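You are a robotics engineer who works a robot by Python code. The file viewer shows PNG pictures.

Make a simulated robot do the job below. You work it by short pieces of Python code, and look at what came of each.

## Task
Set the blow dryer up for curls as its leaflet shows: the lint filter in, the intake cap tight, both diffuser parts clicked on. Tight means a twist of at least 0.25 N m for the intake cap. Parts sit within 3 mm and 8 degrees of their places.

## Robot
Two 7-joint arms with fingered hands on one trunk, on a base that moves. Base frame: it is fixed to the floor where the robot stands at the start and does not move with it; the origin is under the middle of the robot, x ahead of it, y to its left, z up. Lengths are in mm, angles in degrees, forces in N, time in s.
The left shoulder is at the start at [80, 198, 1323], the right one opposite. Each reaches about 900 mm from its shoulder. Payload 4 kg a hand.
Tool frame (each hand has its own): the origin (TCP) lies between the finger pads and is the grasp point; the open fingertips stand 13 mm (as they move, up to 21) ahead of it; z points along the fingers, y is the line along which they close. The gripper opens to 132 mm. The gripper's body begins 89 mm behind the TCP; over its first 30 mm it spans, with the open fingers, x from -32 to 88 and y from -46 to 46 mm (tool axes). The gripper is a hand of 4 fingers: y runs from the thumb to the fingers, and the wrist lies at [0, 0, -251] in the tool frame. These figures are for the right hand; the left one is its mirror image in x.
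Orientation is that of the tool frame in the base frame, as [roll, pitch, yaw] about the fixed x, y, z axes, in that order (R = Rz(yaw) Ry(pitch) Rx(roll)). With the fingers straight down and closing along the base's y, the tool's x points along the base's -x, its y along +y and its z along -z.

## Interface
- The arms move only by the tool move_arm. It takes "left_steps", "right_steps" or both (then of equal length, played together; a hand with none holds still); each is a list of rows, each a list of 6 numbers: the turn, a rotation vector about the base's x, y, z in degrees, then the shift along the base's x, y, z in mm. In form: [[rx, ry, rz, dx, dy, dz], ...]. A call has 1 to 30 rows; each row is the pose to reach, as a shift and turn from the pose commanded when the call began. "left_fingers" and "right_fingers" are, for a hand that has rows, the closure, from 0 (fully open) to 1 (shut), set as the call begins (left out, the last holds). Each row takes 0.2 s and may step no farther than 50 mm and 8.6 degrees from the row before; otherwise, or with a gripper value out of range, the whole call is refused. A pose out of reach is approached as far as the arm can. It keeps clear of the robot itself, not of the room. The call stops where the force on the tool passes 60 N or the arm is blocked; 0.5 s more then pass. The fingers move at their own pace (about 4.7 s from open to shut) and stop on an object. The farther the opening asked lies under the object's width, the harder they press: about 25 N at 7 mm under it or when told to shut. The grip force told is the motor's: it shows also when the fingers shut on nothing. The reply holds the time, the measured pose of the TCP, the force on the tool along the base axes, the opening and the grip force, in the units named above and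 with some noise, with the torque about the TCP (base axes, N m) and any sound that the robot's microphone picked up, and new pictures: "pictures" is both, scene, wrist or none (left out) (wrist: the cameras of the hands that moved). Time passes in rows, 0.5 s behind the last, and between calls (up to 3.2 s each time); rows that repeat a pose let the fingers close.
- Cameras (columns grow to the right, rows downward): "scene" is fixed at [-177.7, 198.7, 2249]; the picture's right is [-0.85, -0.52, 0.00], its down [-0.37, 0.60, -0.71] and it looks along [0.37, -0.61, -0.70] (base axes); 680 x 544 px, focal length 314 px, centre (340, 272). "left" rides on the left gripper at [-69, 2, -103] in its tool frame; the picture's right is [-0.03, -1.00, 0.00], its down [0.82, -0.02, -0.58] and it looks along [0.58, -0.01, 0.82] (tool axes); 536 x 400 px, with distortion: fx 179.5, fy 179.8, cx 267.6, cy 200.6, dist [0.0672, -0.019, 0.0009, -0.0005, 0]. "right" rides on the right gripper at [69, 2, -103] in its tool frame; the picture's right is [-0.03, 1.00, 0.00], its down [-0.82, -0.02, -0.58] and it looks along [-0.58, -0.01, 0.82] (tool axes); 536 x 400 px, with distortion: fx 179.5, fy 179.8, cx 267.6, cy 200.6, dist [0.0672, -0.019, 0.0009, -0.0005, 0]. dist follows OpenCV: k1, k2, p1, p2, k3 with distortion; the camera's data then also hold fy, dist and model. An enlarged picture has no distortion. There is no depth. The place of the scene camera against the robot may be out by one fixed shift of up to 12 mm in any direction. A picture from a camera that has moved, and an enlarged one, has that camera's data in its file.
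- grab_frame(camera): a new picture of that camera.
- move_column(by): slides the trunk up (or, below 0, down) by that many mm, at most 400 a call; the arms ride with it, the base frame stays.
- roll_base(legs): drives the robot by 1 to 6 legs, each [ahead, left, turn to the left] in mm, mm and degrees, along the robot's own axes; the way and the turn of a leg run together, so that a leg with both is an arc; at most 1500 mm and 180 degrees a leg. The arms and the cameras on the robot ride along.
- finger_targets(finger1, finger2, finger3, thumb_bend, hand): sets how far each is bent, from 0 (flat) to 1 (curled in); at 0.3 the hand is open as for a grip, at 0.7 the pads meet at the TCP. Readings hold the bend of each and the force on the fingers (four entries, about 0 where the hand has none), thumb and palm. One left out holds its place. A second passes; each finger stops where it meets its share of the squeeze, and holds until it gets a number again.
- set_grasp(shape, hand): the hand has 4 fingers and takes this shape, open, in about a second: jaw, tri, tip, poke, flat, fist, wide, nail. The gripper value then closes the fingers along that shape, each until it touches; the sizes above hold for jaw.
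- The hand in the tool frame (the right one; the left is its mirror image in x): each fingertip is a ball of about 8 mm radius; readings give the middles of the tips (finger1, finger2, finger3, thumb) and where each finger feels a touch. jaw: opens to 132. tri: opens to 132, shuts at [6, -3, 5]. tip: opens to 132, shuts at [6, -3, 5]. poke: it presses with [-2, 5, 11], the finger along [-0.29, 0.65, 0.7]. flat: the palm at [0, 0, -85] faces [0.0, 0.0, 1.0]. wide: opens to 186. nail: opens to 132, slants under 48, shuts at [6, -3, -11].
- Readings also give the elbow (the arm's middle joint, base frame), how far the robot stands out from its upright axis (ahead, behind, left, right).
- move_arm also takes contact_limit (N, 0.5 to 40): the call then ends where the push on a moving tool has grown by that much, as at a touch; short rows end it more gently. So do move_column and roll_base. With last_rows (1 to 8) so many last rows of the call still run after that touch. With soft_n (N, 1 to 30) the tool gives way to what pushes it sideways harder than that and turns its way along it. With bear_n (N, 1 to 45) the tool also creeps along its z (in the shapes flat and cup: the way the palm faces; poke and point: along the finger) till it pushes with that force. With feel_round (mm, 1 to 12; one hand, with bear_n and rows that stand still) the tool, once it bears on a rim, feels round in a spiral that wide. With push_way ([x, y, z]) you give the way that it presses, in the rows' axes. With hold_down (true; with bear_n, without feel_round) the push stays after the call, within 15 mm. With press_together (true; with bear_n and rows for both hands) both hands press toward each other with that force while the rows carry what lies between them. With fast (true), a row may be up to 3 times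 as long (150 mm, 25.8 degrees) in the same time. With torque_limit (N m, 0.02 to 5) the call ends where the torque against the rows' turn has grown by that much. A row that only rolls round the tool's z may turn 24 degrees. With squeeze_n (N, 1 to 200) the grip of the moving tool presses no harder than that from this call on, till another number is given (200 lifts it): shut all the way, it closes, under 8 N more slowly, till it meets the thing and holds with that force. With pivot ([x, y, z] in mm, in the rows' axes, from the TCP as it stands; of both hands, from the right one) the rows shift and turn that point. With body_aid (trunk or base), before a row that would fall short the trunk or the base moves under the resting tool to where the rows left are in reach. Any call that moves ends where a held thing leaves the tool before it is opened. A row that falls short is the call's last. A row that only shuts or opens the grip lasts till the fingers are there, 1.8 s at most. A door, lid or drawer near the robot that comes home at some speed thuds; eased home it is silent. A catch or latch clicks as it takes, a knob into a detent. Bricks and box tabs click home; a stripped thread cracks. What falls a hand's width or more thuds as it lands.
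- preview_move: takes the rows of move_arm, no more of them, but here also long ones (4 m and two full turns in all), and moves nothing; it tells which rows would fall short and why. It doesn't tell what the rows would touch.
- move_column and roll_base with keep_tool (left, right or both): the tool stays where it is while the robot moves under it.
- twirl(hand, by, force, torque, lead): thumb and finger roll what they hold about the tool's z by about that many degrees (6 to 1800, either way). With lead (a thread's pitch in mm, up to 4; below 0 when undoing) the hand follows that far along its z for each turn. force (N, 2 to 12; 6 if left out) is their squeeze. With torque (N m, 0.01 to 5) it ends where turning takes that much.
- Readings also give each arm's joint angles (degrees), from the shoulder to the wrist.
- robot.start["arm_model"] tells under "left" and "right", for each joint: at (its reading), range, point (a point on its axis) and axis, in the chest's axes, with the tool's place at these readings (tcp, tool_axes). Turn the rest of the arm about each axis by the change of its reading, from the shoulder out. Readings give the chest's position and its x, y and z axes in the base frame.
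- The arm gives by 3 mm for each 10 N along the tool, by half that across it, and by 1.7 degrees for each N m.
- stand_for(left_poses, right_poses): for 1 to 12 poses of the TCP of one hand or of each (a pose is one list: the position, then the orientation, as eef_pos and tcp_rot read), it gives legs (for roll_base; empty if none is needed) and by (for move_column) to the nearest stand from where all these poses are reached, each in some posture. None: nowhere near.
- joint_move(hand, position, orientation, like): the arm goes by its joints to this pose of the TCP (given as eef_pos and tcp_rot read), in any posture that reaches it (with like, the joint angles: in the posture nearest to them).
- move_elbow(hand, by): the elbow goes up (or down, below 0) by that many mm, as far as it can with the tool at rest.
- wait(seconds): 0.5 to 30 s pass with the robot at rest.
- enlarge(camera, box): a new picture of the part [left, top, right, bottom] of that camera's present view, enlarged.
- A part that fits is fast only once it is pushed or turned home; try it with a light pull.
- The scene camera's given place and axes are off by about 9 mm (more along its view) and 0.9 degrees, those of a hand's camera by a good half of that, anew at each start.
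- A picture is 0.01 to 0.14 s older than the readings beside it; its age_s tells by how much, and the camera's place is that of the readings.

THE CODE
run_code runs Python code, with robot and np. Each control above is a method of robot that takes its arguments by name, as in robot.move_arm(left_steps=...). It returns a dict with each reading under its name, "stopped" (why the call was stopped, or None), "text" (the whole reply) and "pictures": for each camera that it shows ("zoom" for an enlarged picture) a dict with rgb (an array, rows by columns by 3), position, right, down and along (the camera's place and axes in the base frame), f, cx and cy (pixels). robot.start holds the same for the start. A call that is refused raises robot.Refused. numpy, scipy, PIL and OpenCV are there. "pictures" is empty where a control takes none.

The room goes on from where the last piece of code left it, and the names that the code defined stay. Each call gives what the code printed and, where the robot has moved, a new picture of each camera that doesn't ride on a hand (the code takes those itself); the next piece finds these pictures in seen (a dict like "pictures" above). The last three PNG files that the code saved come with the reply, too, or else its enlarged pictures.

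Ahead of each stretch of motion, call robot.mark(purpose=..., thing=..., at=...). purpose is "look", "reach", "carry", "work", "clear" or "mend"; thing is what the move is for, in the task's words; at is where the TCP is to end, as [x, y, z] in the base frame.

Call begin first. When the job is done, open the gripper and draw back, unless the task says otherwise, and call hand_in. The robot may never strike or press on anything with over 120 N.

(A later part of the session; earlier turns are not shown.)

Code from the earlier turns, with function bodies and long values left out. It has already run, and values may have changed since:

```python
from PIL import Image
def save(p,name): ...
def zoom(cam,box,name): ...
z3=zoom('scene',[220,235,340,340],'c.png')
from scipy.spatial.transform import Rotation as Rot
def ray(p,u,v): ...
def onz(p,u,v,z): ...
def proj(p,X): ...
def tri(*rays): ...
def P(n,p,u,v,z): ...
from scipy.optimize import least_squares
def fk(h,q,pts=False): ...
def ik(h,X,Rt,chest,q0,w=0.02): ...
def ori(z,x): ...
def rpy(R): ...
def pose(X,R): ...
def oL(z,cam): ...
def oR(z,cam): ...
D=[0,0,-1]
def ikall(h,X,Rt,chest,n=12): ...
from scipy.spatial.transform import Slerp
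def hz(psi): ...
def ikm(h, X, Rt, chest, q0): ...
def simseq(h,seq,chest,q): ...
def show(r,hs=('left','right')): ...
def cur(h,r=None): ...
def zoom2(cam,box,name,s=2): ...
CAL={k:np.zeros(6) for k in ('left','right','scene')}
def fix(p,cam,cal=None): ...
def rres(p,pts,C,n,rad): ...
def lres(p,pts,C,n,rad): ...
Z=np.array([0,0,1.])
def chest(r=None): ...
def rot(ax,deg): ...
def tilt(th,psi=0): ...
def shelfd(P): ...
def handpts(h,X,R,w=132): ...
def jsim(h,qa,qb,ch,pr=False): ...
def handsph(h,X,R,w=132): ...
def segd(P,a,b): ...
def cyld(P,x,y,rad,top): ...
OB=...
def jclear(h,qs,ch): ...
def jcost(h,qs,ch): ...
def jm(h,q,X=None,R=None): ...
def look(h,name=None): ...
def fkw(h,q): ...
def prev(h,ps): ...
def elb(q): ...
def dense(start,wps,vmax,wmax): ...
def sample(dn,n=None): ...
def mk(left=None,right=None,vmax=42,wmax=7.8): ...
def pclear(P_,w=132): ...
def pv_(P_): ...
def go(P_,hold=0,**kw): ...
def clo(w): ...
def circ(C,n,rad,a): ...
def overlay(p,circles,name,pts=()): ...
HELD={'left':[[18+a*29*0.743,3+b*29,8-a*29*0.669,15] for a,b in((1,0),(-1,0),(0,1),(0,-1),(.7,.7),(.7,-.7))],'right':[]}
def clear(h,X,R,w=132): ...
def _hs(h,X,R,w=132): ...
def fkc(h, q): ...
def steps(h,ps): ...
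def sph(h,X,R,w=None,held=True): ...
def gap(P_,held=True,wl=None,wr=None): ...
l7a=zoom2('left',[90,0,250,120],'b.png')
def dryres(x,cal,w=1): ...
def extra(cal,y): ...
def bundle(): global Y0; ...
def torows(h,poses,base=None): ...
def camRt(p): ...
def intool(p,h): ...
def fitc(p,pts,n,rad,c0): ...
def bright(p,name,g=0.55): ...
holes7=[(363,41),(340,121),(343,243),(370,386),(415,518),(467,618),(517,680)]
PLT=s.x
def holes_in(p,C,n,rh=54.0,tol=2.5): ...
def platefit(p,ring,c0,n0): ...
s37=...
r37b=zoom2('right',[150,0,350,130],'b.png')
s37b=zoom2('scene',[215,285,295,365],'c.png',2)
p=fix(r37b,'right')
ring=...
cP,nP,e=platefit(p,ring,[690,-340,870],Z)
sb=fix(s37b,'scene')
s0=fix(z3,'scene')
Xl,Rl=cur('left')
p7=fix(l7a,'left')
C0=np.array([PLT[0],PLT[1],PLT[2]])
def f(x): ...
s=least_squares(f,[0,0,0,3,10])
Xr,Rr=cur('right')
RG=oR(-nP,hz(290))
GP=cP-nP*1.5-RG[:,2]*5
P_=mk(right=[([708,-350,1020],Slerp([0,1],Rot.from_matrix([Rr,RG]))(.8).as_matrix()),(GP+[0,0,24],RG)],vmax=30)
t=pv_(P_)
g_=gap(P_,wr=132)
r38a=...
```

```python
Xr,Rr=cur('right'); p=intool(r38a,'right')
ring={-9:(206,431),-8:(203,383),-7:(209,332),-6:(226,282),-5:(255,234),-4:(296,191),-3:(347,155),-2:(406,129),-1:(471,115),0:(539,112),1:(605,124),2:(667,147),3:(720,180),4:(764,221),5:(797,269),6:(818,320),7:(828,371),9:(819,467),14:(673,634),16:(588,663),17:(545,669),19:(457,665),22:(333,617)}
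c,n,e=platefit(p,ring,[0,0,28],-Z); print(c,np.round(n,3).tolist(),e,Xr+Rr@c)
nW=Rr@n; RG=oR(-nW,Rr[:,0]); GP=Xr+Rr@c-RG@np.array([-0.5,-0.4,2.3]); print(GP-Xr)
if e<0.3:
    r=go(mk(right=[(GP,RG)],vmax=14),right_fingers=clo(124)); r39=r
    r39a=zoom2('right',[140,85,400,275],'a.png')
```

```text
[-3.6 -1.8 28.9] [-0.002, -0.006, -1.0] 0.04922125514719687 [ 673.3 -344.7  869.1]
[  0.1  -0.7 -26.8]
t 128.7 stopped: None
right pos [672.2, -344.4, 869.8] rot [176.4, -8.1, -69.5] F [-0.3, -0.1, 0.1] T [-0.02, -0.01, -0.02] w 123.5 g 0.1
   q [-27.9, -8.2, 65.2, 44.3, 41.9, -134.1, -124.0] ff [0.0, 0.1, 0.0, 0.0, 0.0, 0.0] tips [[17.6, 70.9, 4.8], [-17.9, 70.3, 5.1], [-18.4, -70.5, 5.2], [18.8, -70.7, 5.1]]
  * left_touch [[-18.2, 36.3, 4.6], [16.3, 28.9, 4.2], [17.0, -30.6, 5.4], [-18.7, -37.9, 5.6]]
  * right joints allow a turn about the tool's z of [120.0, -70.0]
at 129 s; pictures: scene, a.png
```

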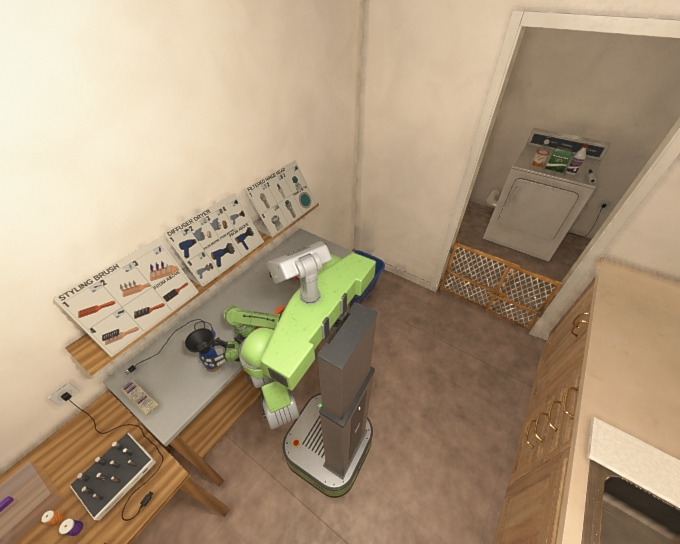

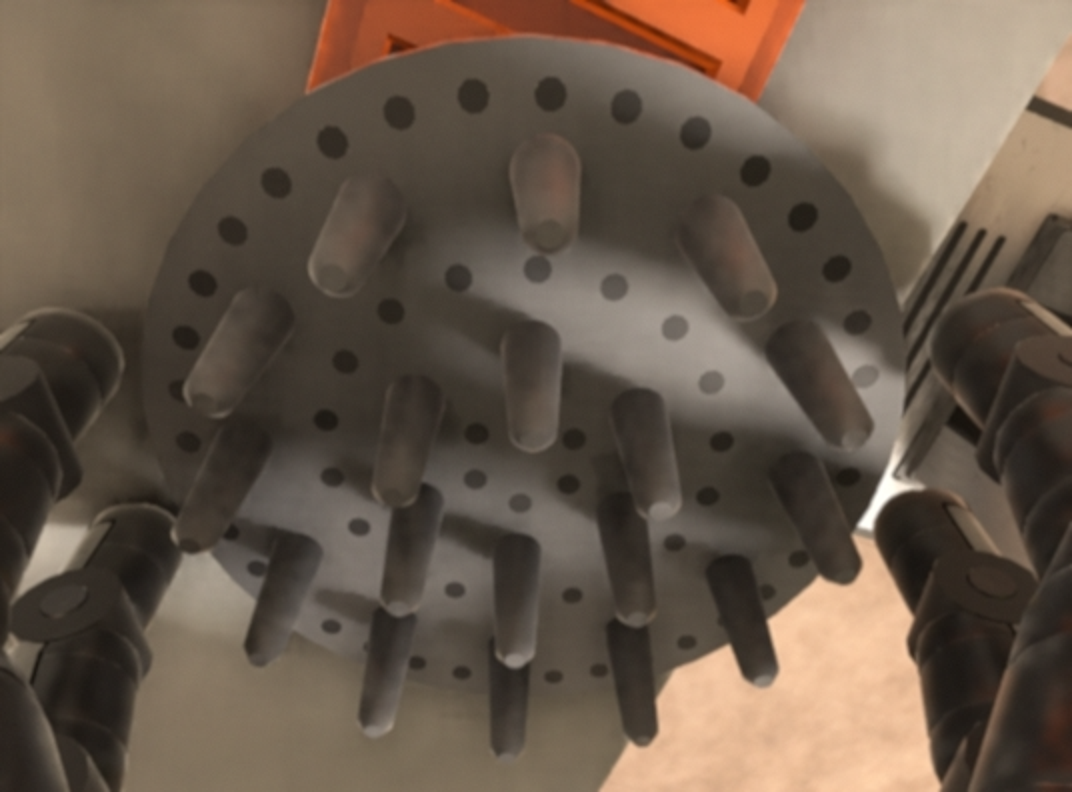

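```python
p=intool(r39a,'right')
ring={-9:(188,441),-7:(186,337),-6:(203,283),-5:(233,231),-4:(276,183),-3:(332,142),-2:(399,112),-1:(473,95),0:(550,93),1:(626,106),2:(695,132),3:(755,170),4:(803,217),5:(836,268),6:(857,322),7:(866,375),9:(848,477),14:(686,642),16:(599,670),17:(554,677),19:(461,673),22:(331,626)}
c,n,e=platefit(p,ring,[0,0,3],-Z); print(c,np.round(n,3).tolist(),e)
dz=float(np.clip(2.3-c[2],-2,2)); print(dz)
r=show(robot.move_arm(right_steps=[[0,0,0,0,0,dz]]*4,right_fingers=clo(85),squeeze_n=18),('right',)); r40=r
r40a=zoom2('right',[140,85,400,275],'a.png')
```

```text
[ 1.7 -0.6  1.2] [-0.003, -0.005, -1.0] 0.054974980747716506
1.1368126730230856
t 129.9 stopped: None
right pos [671.6, -343.2, 873.0] rot [176.6, -8.1, -69.5] F [-0.5, 0.4, -0.3] T [-0.01, -0.02, 0.03] w 108.5 g 18.2
   q [-27.8, -8.4, 65.7, 44.3, 42.1, -134.4, -123.8] ff [15.3, 16.1, 17.3, 0.0, 14.0, 0.0] tips [[17.7, 61.8, 5.9], [-17.9, 61.0, 5.8], [-17.3, -62.1, 5.6], [18.8, -61.5, 6.4]]
  * left_mean force [-0.39, -0.13, -4.77]
  * left_touch [[-18.5, 36.6, 5.1], [17.1, 29.1, 4.7], [16.6, -29.8, 5.0], [-18.0, -37.7, 4.8]]
  * right_mean force [-0.18, 0.07, -0.19]
  * right_touch [[17.4, 57.4, 5.4], [-17.3, 55.9, 6.8], [-16.9, -57.3, 4.6], [18.0, -57.2, 5.1]]
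  * right joints allow a turn about the tool's z of [130.0, -70.0]
at 130 s; pictures: scene, a.png
```

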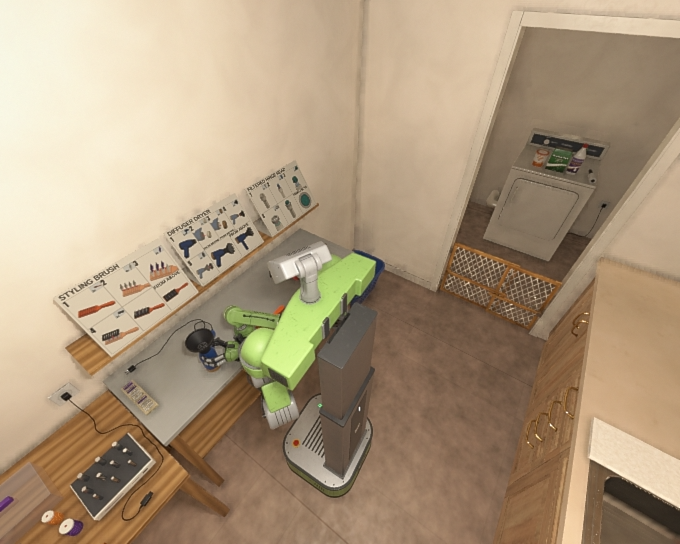

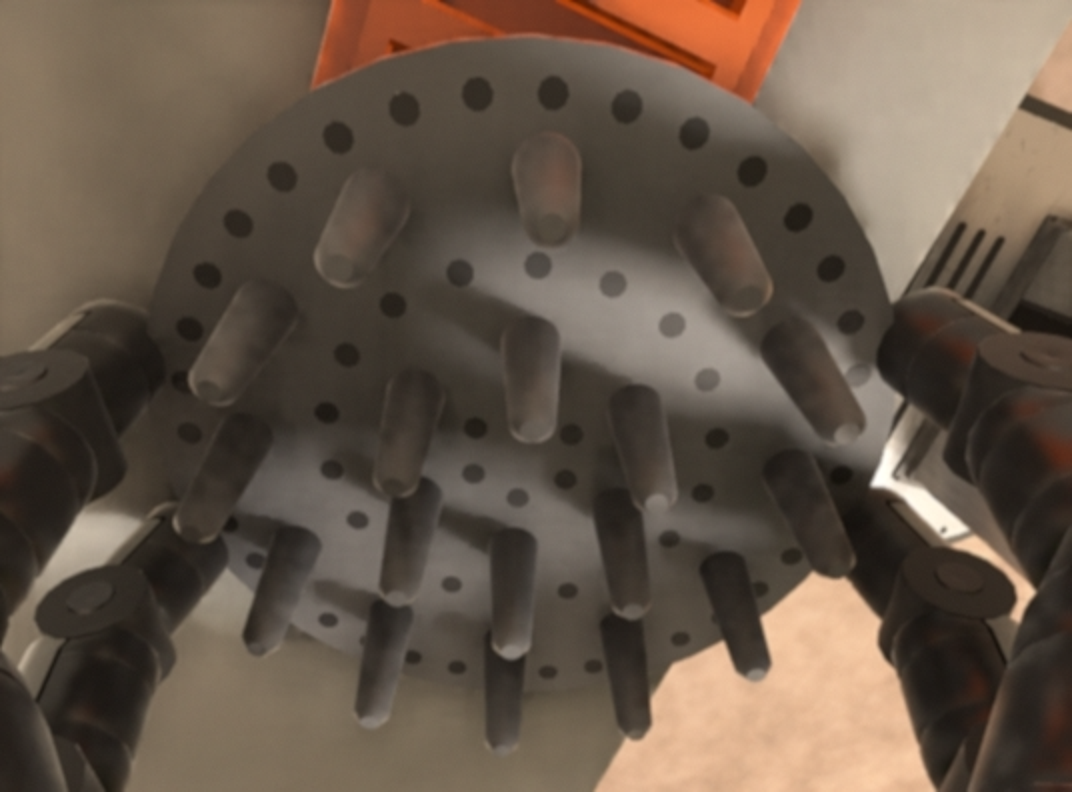

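```python
ring40={-9:(190,432),-7:(190,329),-6:(207,275),-5:(238,223),-4:(282,177),-3:(338,137),-2:(404,108),-1:(478,93),0:(553,92),1:(627,106),2:(694,133),3:(752,171),4:(798,217),5:(831,268),6:(851,321),7:(859,374),9:(841,475),14:(680,639),16:(593,666),17:(548,672),19:(457,667),22:(328,620)}
c40,n40,e=platefit(intool(r40a,'right'),ring40,[0,0,3],-Z); print(c40,np.round(n40,3).tolist(),e)
def retrack(p,ring):
    g=np.asarray(p['rgb']).astype(float).mean(2); out={}
    for k,(u,v) in ring.items():
        R_=int(20-abs(k)*.45) if abs(k)<20 else 11
        for it in range(4):
            ui,vi=int(round(u)),int(round(v)); w=g[vi-R_:vi+R_+1,ui-R_:ui+R_+1]; yy,xx=np.mgrid[-R_:R_+1,-R_:R_+1]
            m=(w<(np.percentile(w,8)+np.percentile(w,75))/2)&(xx**2+yy**2<=R_**2); u,v=ui+xx[m].mean(),vi+yy[m].mean()
        out[k]=(u+.5,v+.5)
    return out
good={k:v for k,v in ring40.items() if k in(-6,-5,-4,-3,-2,-1,0,1,2,3,4,5,14,17,19,22)}
def pl_now(name=None):
    p=zoom2('right',[140,85,400,275],name); c,n,e=platefit(intool(p,'right'),retrack(p,good),[0,0,3],-Z); print('plate in hand',c,np.round(n,3).tolist(),round(e,2)); return c,n
pl_now()
HELD['right']=[list(q)+[8] for q in circ([0,0,7],Z,53,np.arange(0,360,20))]
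Xr,Rr=cur('right')
robot.mark(purpose='carry',thing='diffuser finger plate',at=[741,-148,1082])
r=go(mk(right=[(Xr+[5,-1,16],Rr),(Xr+[35,-22,40],Rr)],vmax=22)); c,n=pl_now('a.png')
```

```text
[ 1.5 -1.   3. ] [0.005, -0.003, -1.0] 0.05058570374092368
plate in hand [ 1.3 -1.   3. ] [0.004, -0.004, -1.0] 0.06
t 131.3 stopped: None
right pos [706.5, -367.3, 914.8] rot [176.4, -8.1, -69.5] F [0.3, 0.1, -0.8] T [0.01, -0.01, 0.01] w 108.7 g 17.9
   q [-23.4, -2.5, 68.1, 39.5, 45.7, -140.0, -124.9] ff [15.5, 16.2, 17.1, 0.0, 14.1, 0.0] tips [[17.7, 61.8, 5.9], [-17.9, 61.0, 5.8], [-17.3, -62.1, 5.6], [18.8, -61.5, 6.4]]
  * left_touch [[-17.8, 37.1, 5.6], [16.3, 28.9, 5.3], [16.8, -30.4, 4.7], [-18.1, -37.8, 4.9]]
  * right_touch [[17.2, 56.5, 5.9], [-16.7, 55.7, 6.5], [-16.8, -56.9, 4.2], [17.6, -56.9, 4.7]]
  * right joints allow a turn about the tool's z of [310.0, -60.0]
plate in hand [ 1.4 -1.   3.1] [0.012, -0.003, -1.0] 0.02
at 131 s; pictures: scene, a.png
```

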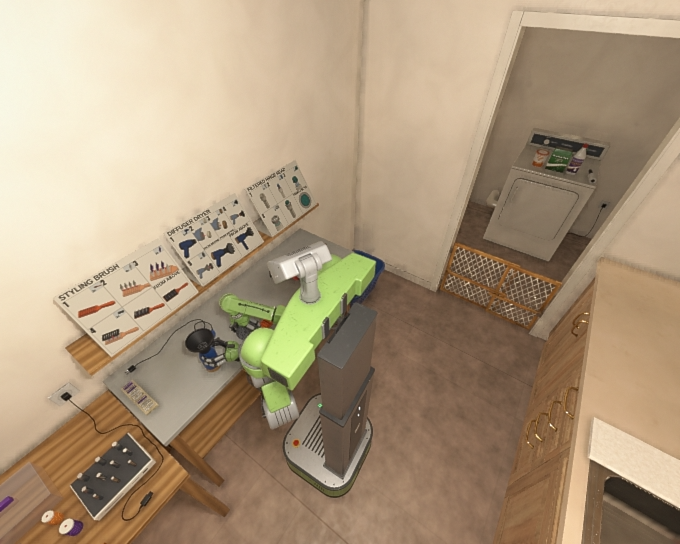

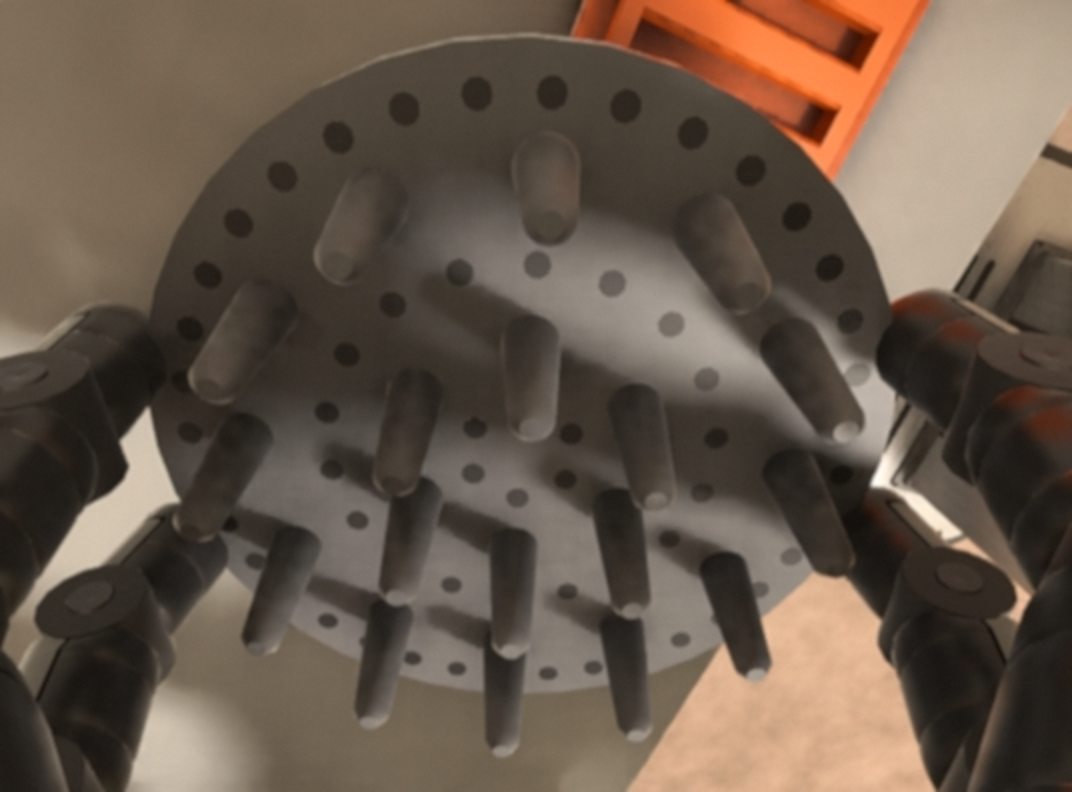

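```python
Xr,Rr=cur('right'); Xl,Rl=cur('left'); MO=Xl+Rl@np.array([107,-0.3,1.5]); print(MO)
RPl=oR(D,hz(300)); XPl=MO-RPl@np.array([1.0,-0.5,0])
P_=mk(right=[([728,-345,1020],oR(tilt(3,-90),hz(294))),([735,-300,1098],oR(D,hz(297))),(XPl+[0,-50,34],RPl),(XPl+[0,0,24],RPl)],vmax=30)
t=pv_(P_); pc_=pclear(P_); g_=gap(P_); print(pc_,g_,t)
if 'short' not in t and min(g_[:-4])>12:
    r=go(P_); r41=r; c,n=pl_now(); r41a=zoom2('right',[150,60,390,200],None); bright(r41a,'a.png',.7); s41=zoom2('scene',[176,314,224,360],None); bright(s41,'b.png',.7); l41=zoom2('left',[180,220,350,345],'c.png')
```

```text
[ 741.3 -148.6 1074.3]
{'right': (14, {'table': 55, 'brush': 48, 'plate': 3})} [64, 62, 58, 52, 55, 62, 48, 33, 17, 17, 18, 17, 11, 8] every row is in reach
t 135.3 stopped: None
right pos [741.8, -144.4, 1096.2] rot [179.8, -0.2, -60.0] F [-0.2, -0.7, -0.5] T [0.02, -0.01, -0.03] w 108.8 g 17.7
   q [-38.6, 50.0, 47.7, 13.1, 56.8, -144.0, -114.0] ff [15.5, 16.3, 18.1, 0.0, 14.2, 0.0] tips [[17.5, 60.7, 5.8], [-17.9, 61.0, 5.8], [-17.3, -62.1, 5.6], [17.4, -63.9, 5.9]]
  * left_touch [[-18.3, 36.4, 4.8], [16.4, 29.3, 4.6], [17.0, -29.4, 5.2], [-18.0, -38.4, 5.0]]
  * right_touch [[17.6, 56.9, 6.5], [-16.8, 56.5, 5.9], [-16.6, -57.3, 4.8], [17.2, -57.9, 5.4]]
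  * right joints allow a turn about the tool's z of [290.0, -70.0]
plate in hand [ 1.2 -1.   3.1] [0.007, -0.005, -1.0] 0.04
at 135 s; pictures: scene, a.png, b.png, c.png
```

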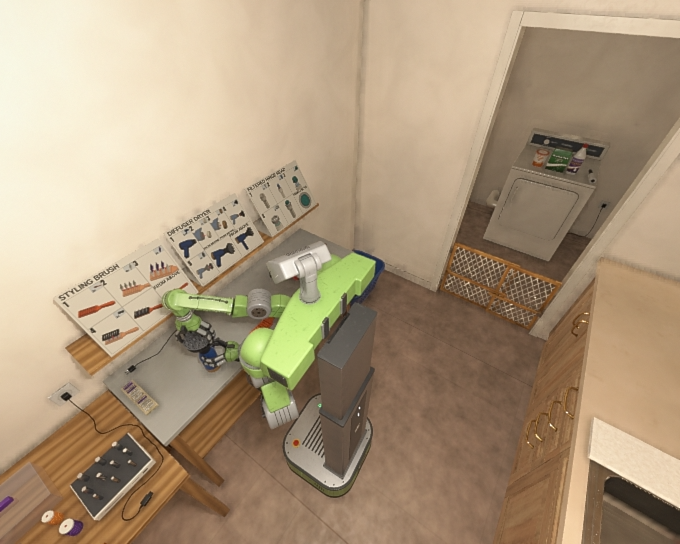

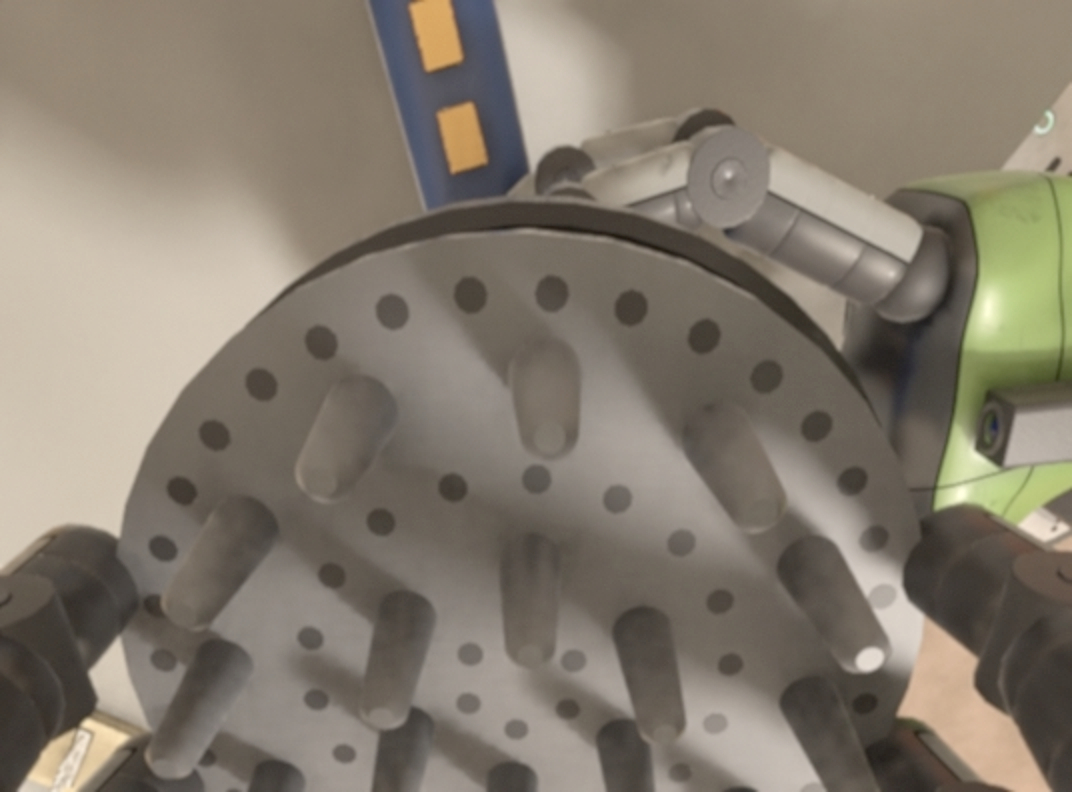

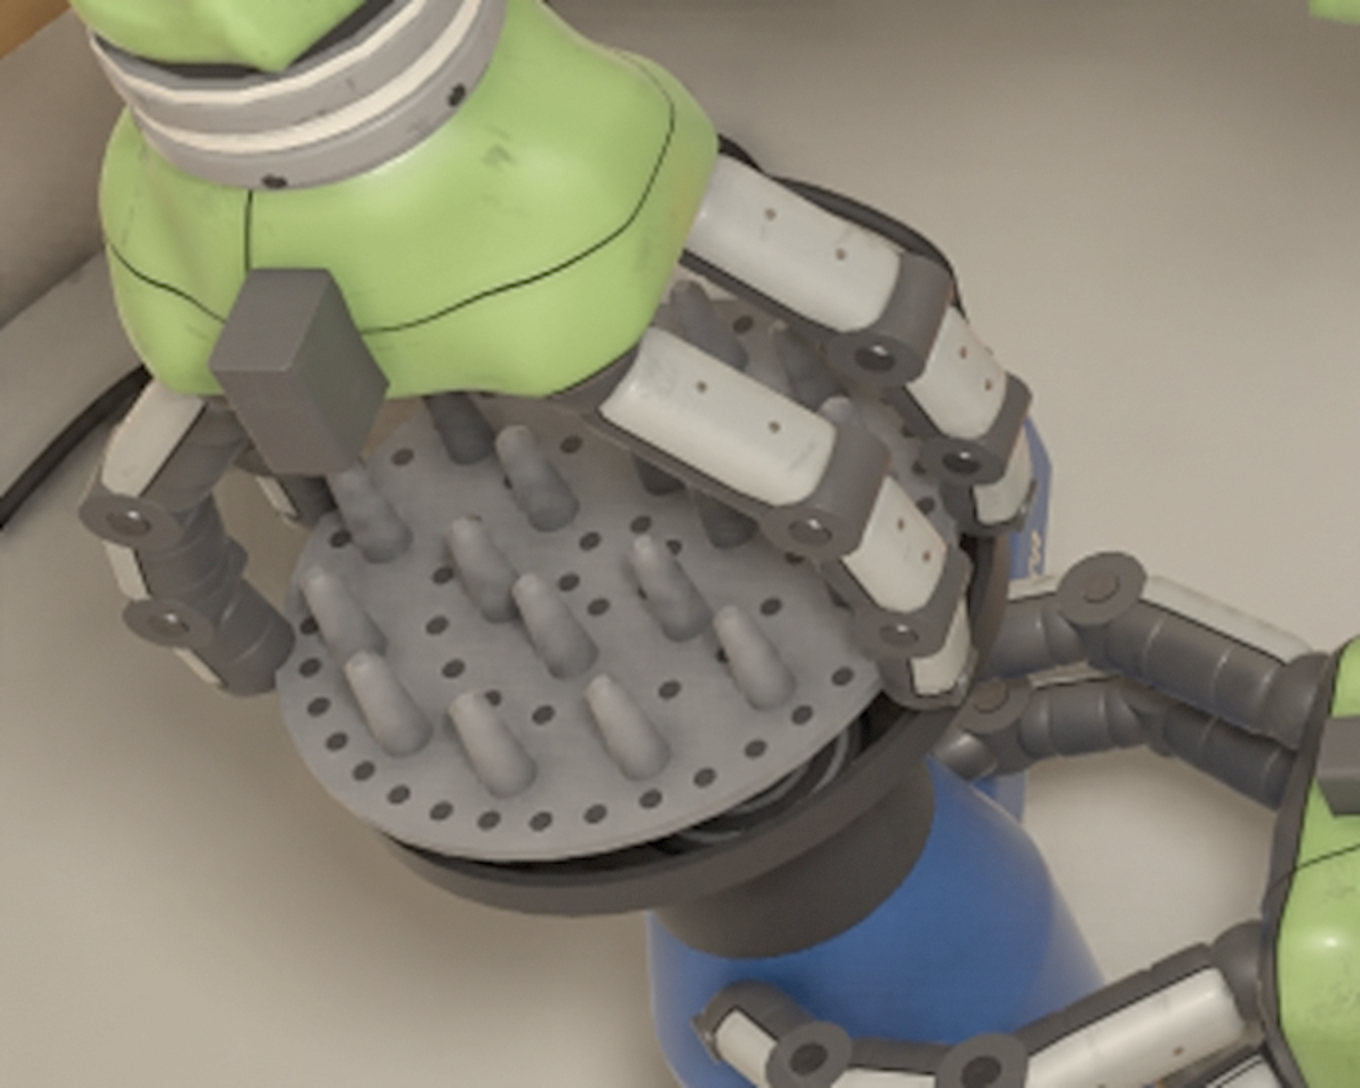

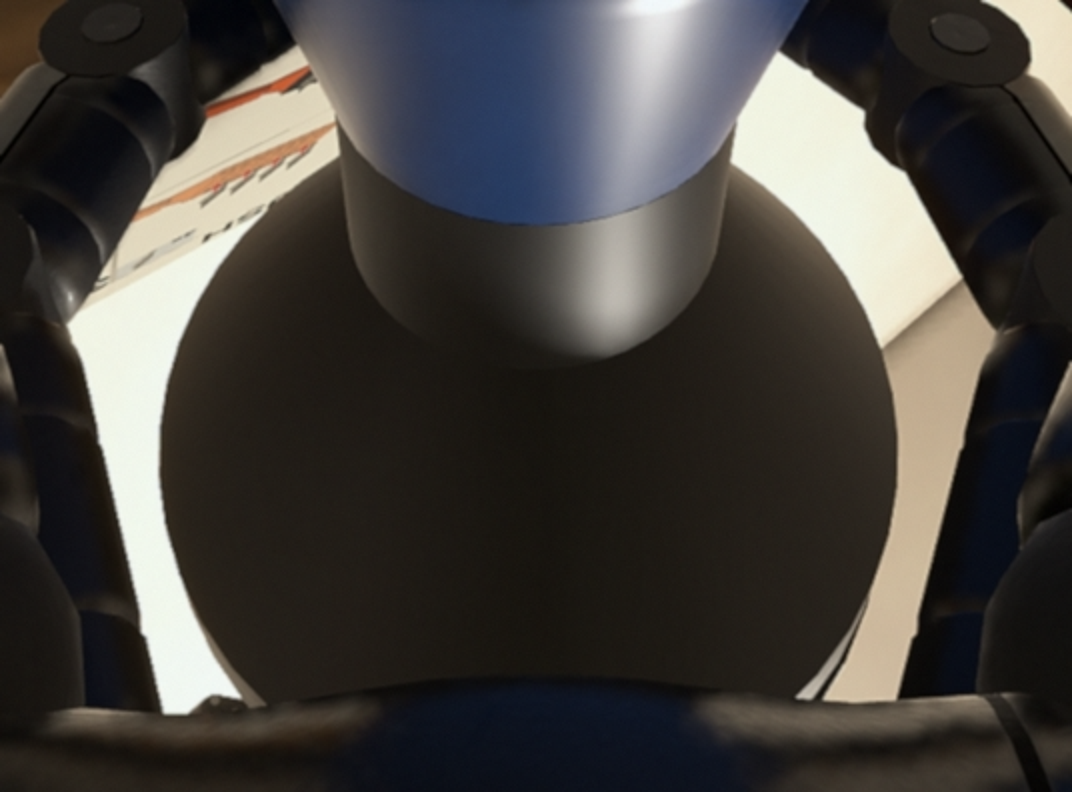

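```python
import inspect
Image.fromarray(np.asarray(r41a['rgb']).astype(np.uint8)).save('a.png')
Image.fromarray(np.asarray(s41['rgb']).astype(np.uint8)).save('b.png')
Image.fromarray(np.asarray(l41['rgb']).astype(np.uint8)).save('c.png')
print(good)
print(r41a['rgb'].shape, r41a['f'], r41a['position'], s41['rgb'].shape, s41['f'])
```

```text
{-6: (207, 275), -5: (238, 223), -4: (282, 177), -3: (338, 137), -2: (404, 108), -1: (478, 93), 0: (553, 92), 1: (627, 106), 2: (694, 133), 3: (752, 171), 4: (798, 217), 5: (831, 268), 14: (680, 639), 17: (548, 672), 19: (457, 667), 22: (328, 620)}
(792, 1072, 3) 821.6 [ 775.3 -203.2 1200.3] (1088, 1360, 3) 7423.4
at 135 s; pictures: a.png, b.png, c.png
```

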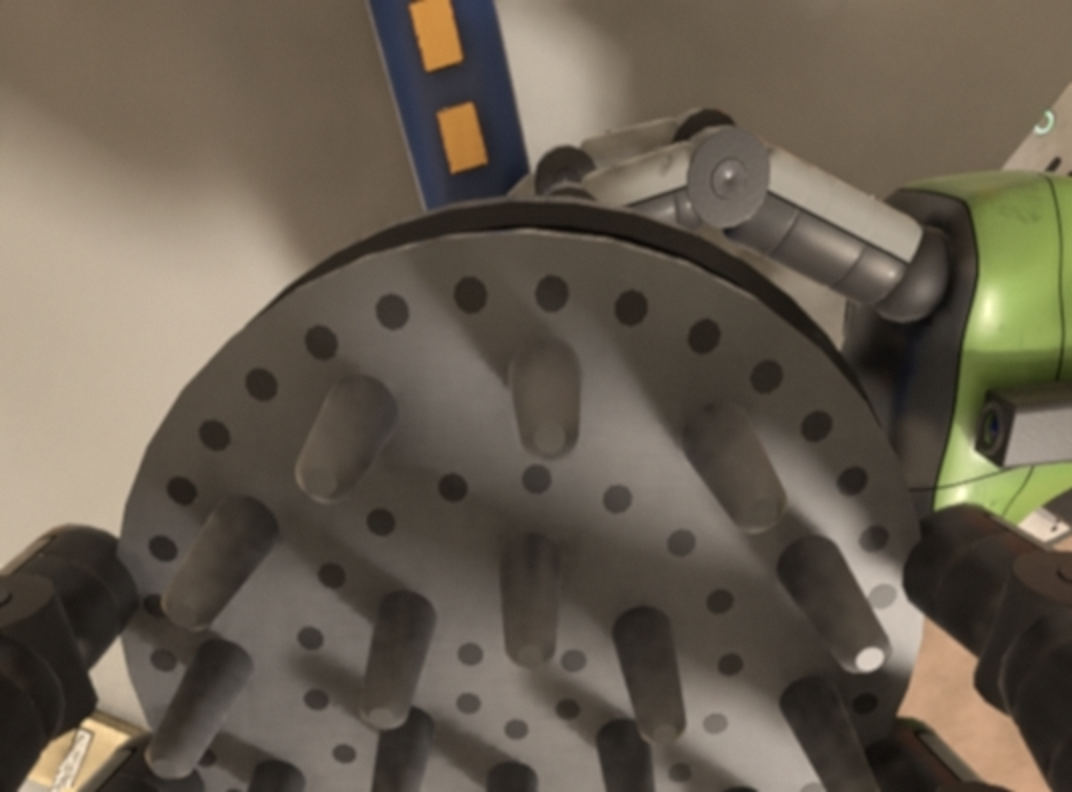

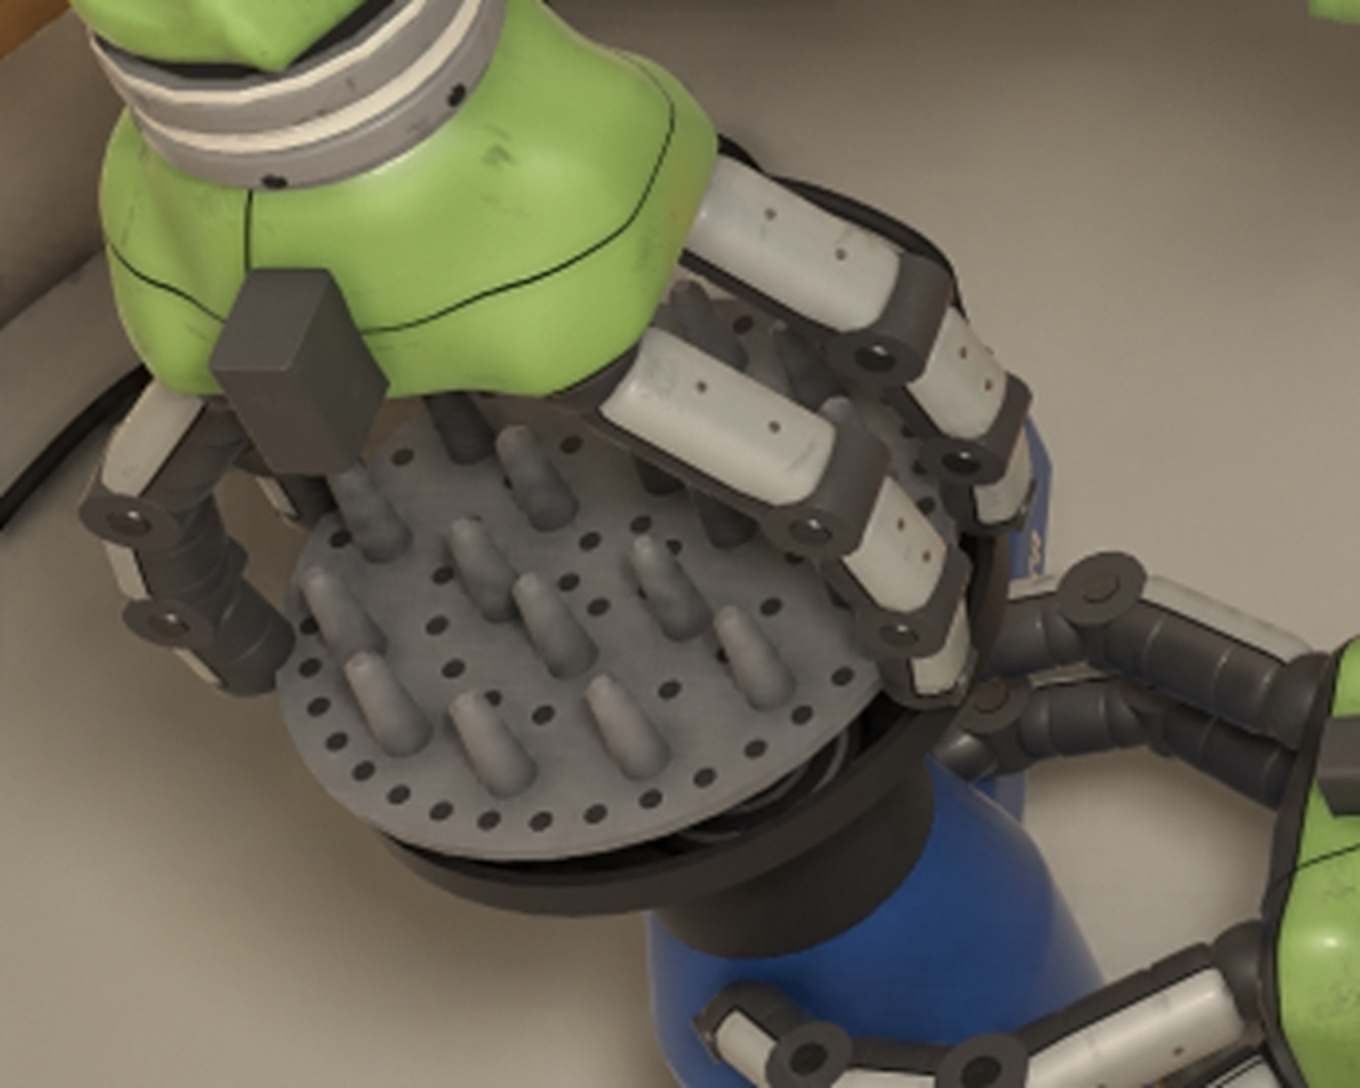

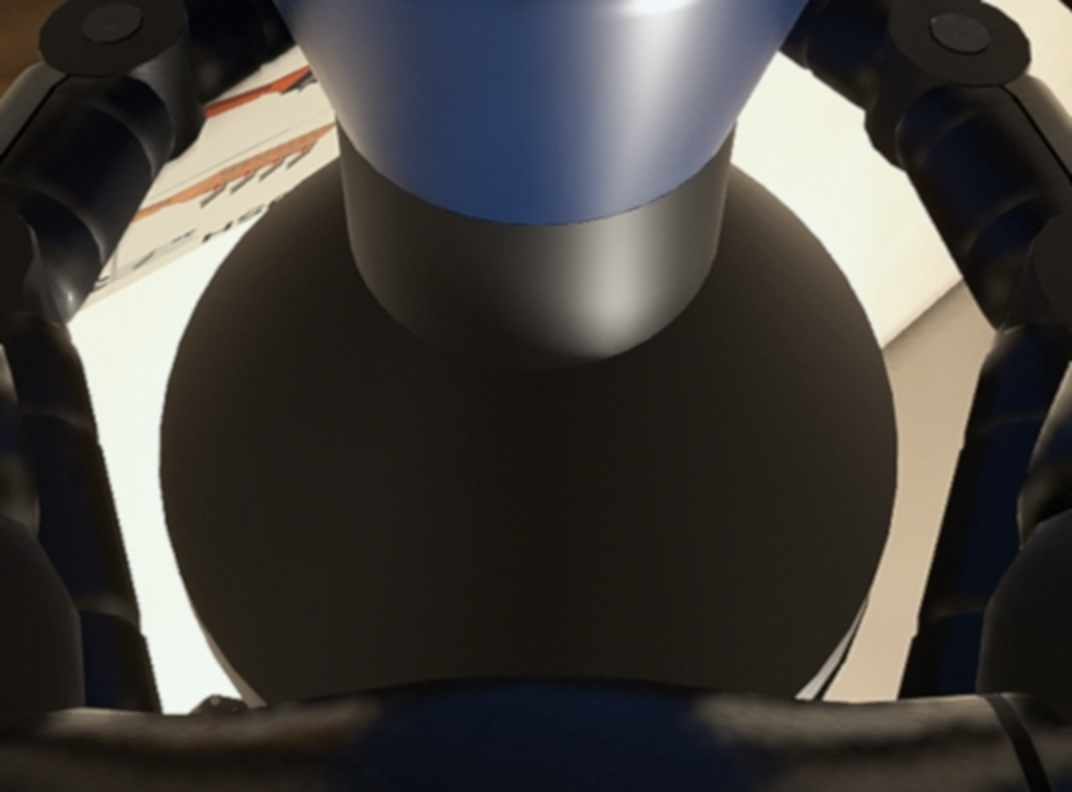

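```python
pr=fix(r41a,'right'); ps_=fix(s41,'scene') if 'scene' in CAL else s41
print(CAL.keys())
plR=[(122,530),(185,385),(280,298),(410,244),(530,228),(660,252),(770,308),(880,425)]
hoR=[(163,548),(181,490),(214,435),(261,384),(321,342),(392,311),(470,295),(551,293),(631,307),(704,336),(766,376),(816,425),(852,480),(874,538),(164,659),(865,703)]
coR=[(310,272),(400,222),(520,197),(620,209),(720,249),(800,310),(850,370)]
hoS=[(319,707),(337,741),(364,771),(399,795),(442,811),(489,820),(541,821),(596,814),(650,799),(704,777),(755,748),(802,715),(842,676),(403,457),(743,324),(310,667),(341,540)]
coS=[(324,690),(480,432),(770,335),(1003,545),(560,886)]
coS2=[(400,843),(470,873),(560,886),(650,876),(740,848),(830,797),(900,738),(990,600)]
def f(x):
    cR=np.r_[x[0:2],x[7]]; cS=np.r_[x[2:4],1092]; d=x[4:7]
    return np.r_[rres(pr,hoR,cR,Z,54),rres(pr,plR,cR,Z,60.4),rres(pr,coR,cR+d,Z,x[8]),rres(ps_,hoS,cS,Z,54),rres(ps_,coS+coS2,cS+d,Z,x[8])]
s=least_squares(f,[741,-145,741,-145,0,0,-18,1092,61]); print(np.round(s.x,2).tolist(),np.round(s.fun,1))
J=s.jac; print('sd',np.sqrt(np.diag(np.linalg.inv(J.T@J)))*0.3)
x=s.x
overlay(pr,[(np.r_[x[0:2],x[7]],Z,60.4),(np.r_[x[0:2],x[7]]+x[4:7],Z,x[8])],'a.png')
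overlay(ps_,[(np.r_[x[2:4],1092],Z,60.4),(np.r_[x[2:4],1092]+x[4:7],Z,x[8])],'b.png')
Image.fromarray(np.asarray(s37['rgb']).astype(np.uint8)).save('c.png')
```

```text
dict_keys(['left', 'right', 'scene'])
[743.58, -143.27, 744.95, -142.81, -0.85, -3.16, -16.07, 1093.21, 59.85] [ 0.1  0.3  0.2  0.2  0.2  0.2  0.1  0.1  0.1  0.1  0.1  0.2  0.2  0.3
  0.   0.6 -0.6 -0.3 -0.1 -0.1  0.2 -0.  -0.2 -0.3 -0.1  0.2  0.3 -0.
 -0.4 -0.6 -0.4  0.2  0.2  0.2  0.3  0.2  0.2  0.1  0.  -0.1 -0.2 -0.3
 -0.2 -0.4 -0.3 -0.2  0.1 -0.3 -0.1  0.4  0.2  0.7 -0.1  0.1 -0.3 -0.1
 -0.   0.2 -0.  -0.   0.4]
sd [0.1 0.1 0.1 0.1 0.2 0.1 0.4 0.3 0.1]
at 135 s; pictures: a.png, b.png, c.png
```

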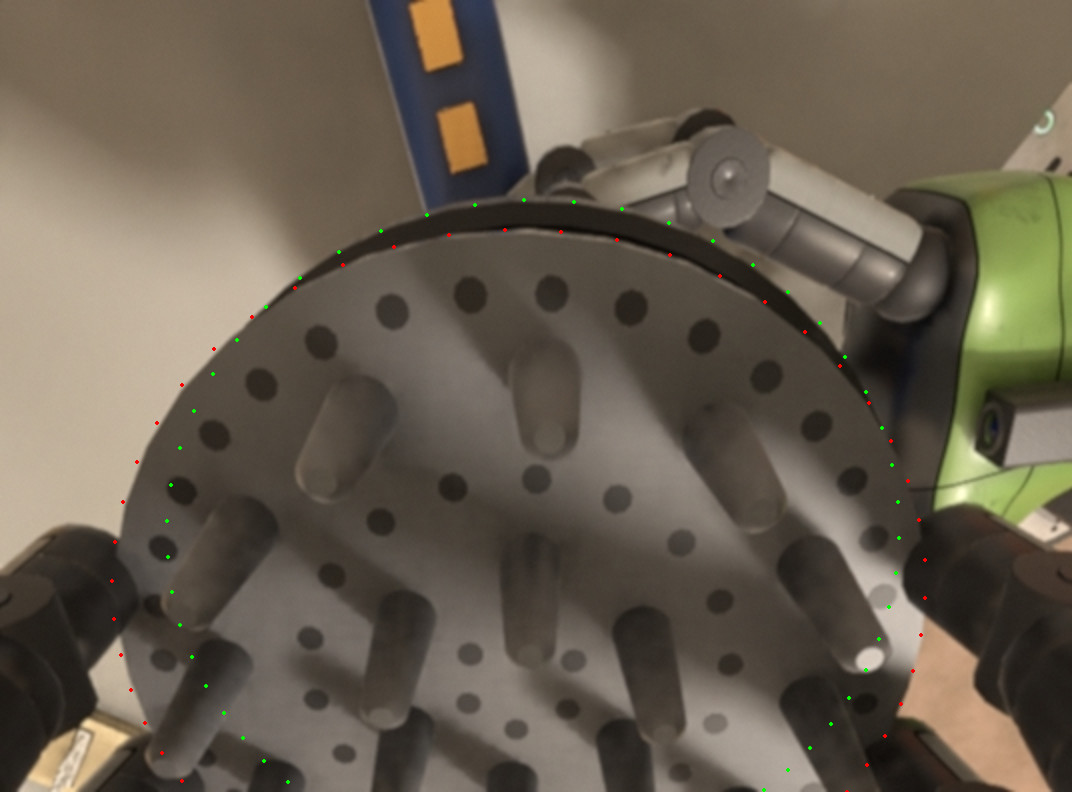

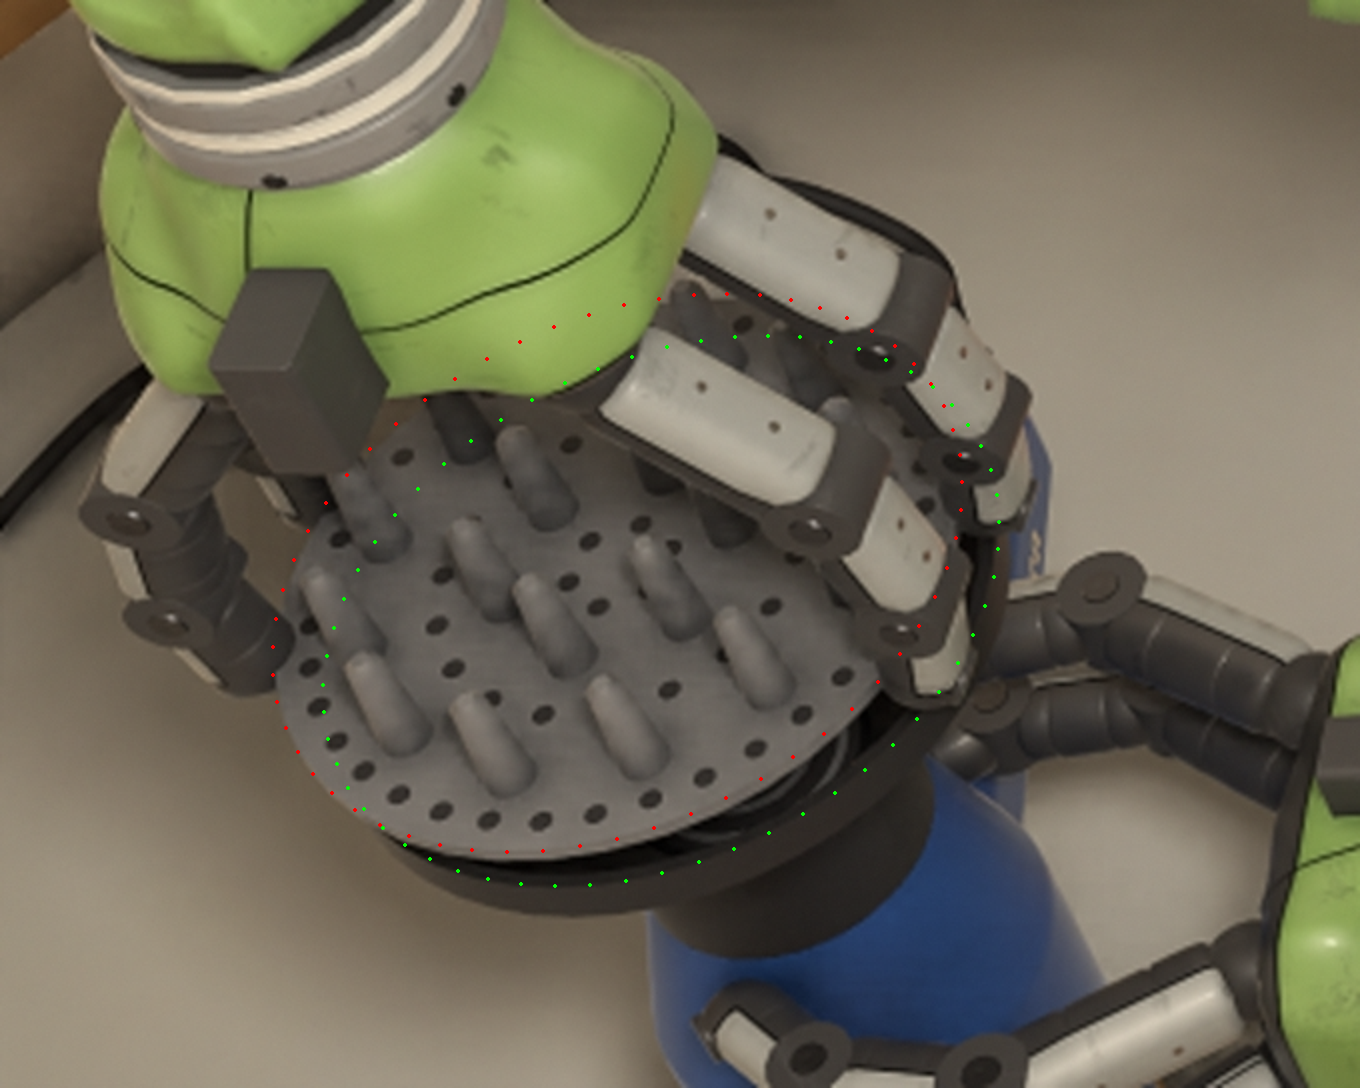

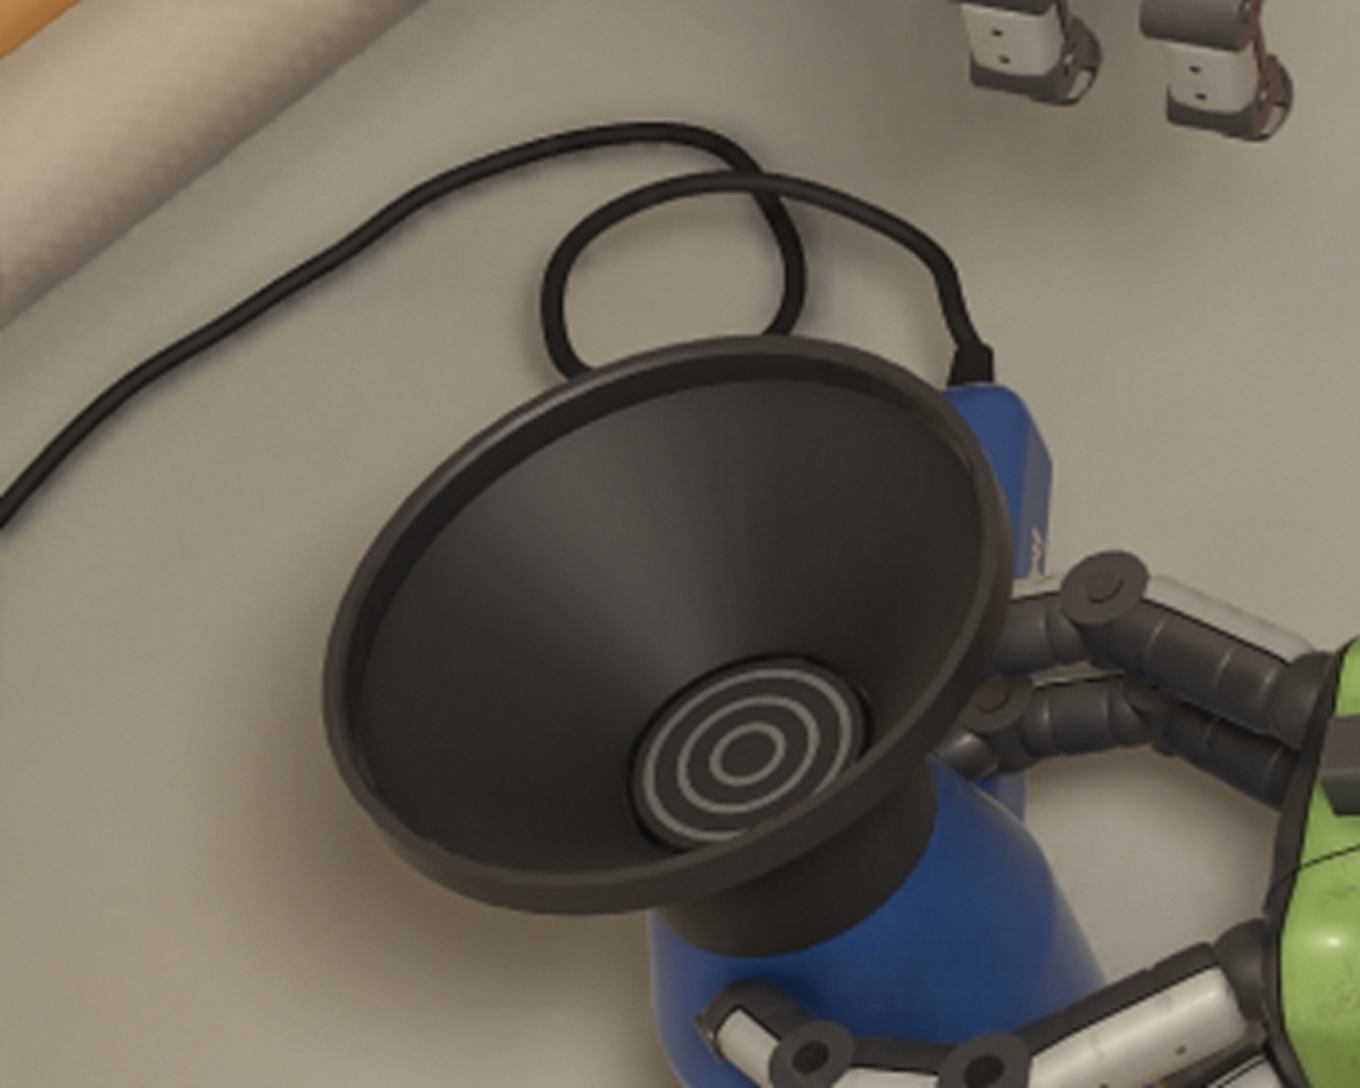

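```python
robot.mark(purpose='work',thing='diffuser finger plate',at=[741,-147.6,1080])
rows=[[0,0,0,-0.9,-3.2,-z_] for z_ in (2,4,6,8,10,12,14,16,18,20)]
r42=show(robot.move_arm(right_steps=rows,contact_limit=22))
r42a=zoom2('right',[140,40,400,232],'a.png')
print(s41['cx'],s41['cy'],s41['f'])
sc_=7423.4/314; 
bx=[340-s41['cx']/sc_,272-s41['cy']/sc_]; SB=[bx[0],bx[1],bx[0]+1360/sc_,bx[1]+1088/sc_]; print(SB)
s42=zoom2('scene',np.round(SB),'b.png')
```

```text
t 137.7 stopped: None
left pos [740.1, -149.6, 967.1] rot [-89.6, -90.0, -55.6] F [0.9, -1.0, -6.0] T [0.06, 0.09, -0.01] w 62.3 g 25.0
   q [-34.8, -32.2, 54.4, 61.0, -69.3, -81.9, 30.8] ff [23.1, 22.6, 21.6, 0.0, 22.5, 0.0] tips [[-18.0, 42.3, 4.8], [17.6, 33.7, 5.0], [17.9, -34.4, 4.7], [-18.4, -42.5, 5.0]]
right pos [741.6, -149.0, 1084.7] rot [-179.8, -0.1, -60.0] F [-0.4, 1.8, 13.2] T [-0.05, -0.05, 0.02] w 108.9 g 17.9
   q [-38.2, 46.7, 49.1, 15.0, 56.1, -143.2, -115.0] ff [14.1, 15.4, 19.6, 0.0, 13.1, 0.1] tips [[17.5, 60.7, 5.8], [-17.9, 61.0, 5.8], [-17.3, -62.1, 5.6], [18.8, -63.2, 6.4]]
  * left_touch [[-17.9, 37.5, 5.2], [16.3, 28.8, 5.1], [16.6, -29.9, 5.3], [-18.0, -38.3, 4.4]]
  * right_touch [[17.5, 57.3, 3.4], [-16.6, 56.6, 5.3], [-16.4, -56.9, 6.6], [18.1, -57.8, 4.0]]
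  * right joints allow a turn about the tool's z of [290.0, -70.0]
3991.4 -993.4 7423.4
[171.16905999946115, 314.0195058867904, 228.69526093164856, 360.0404666325403]
at 138 s; pictures: scene, a.png, b.png
```

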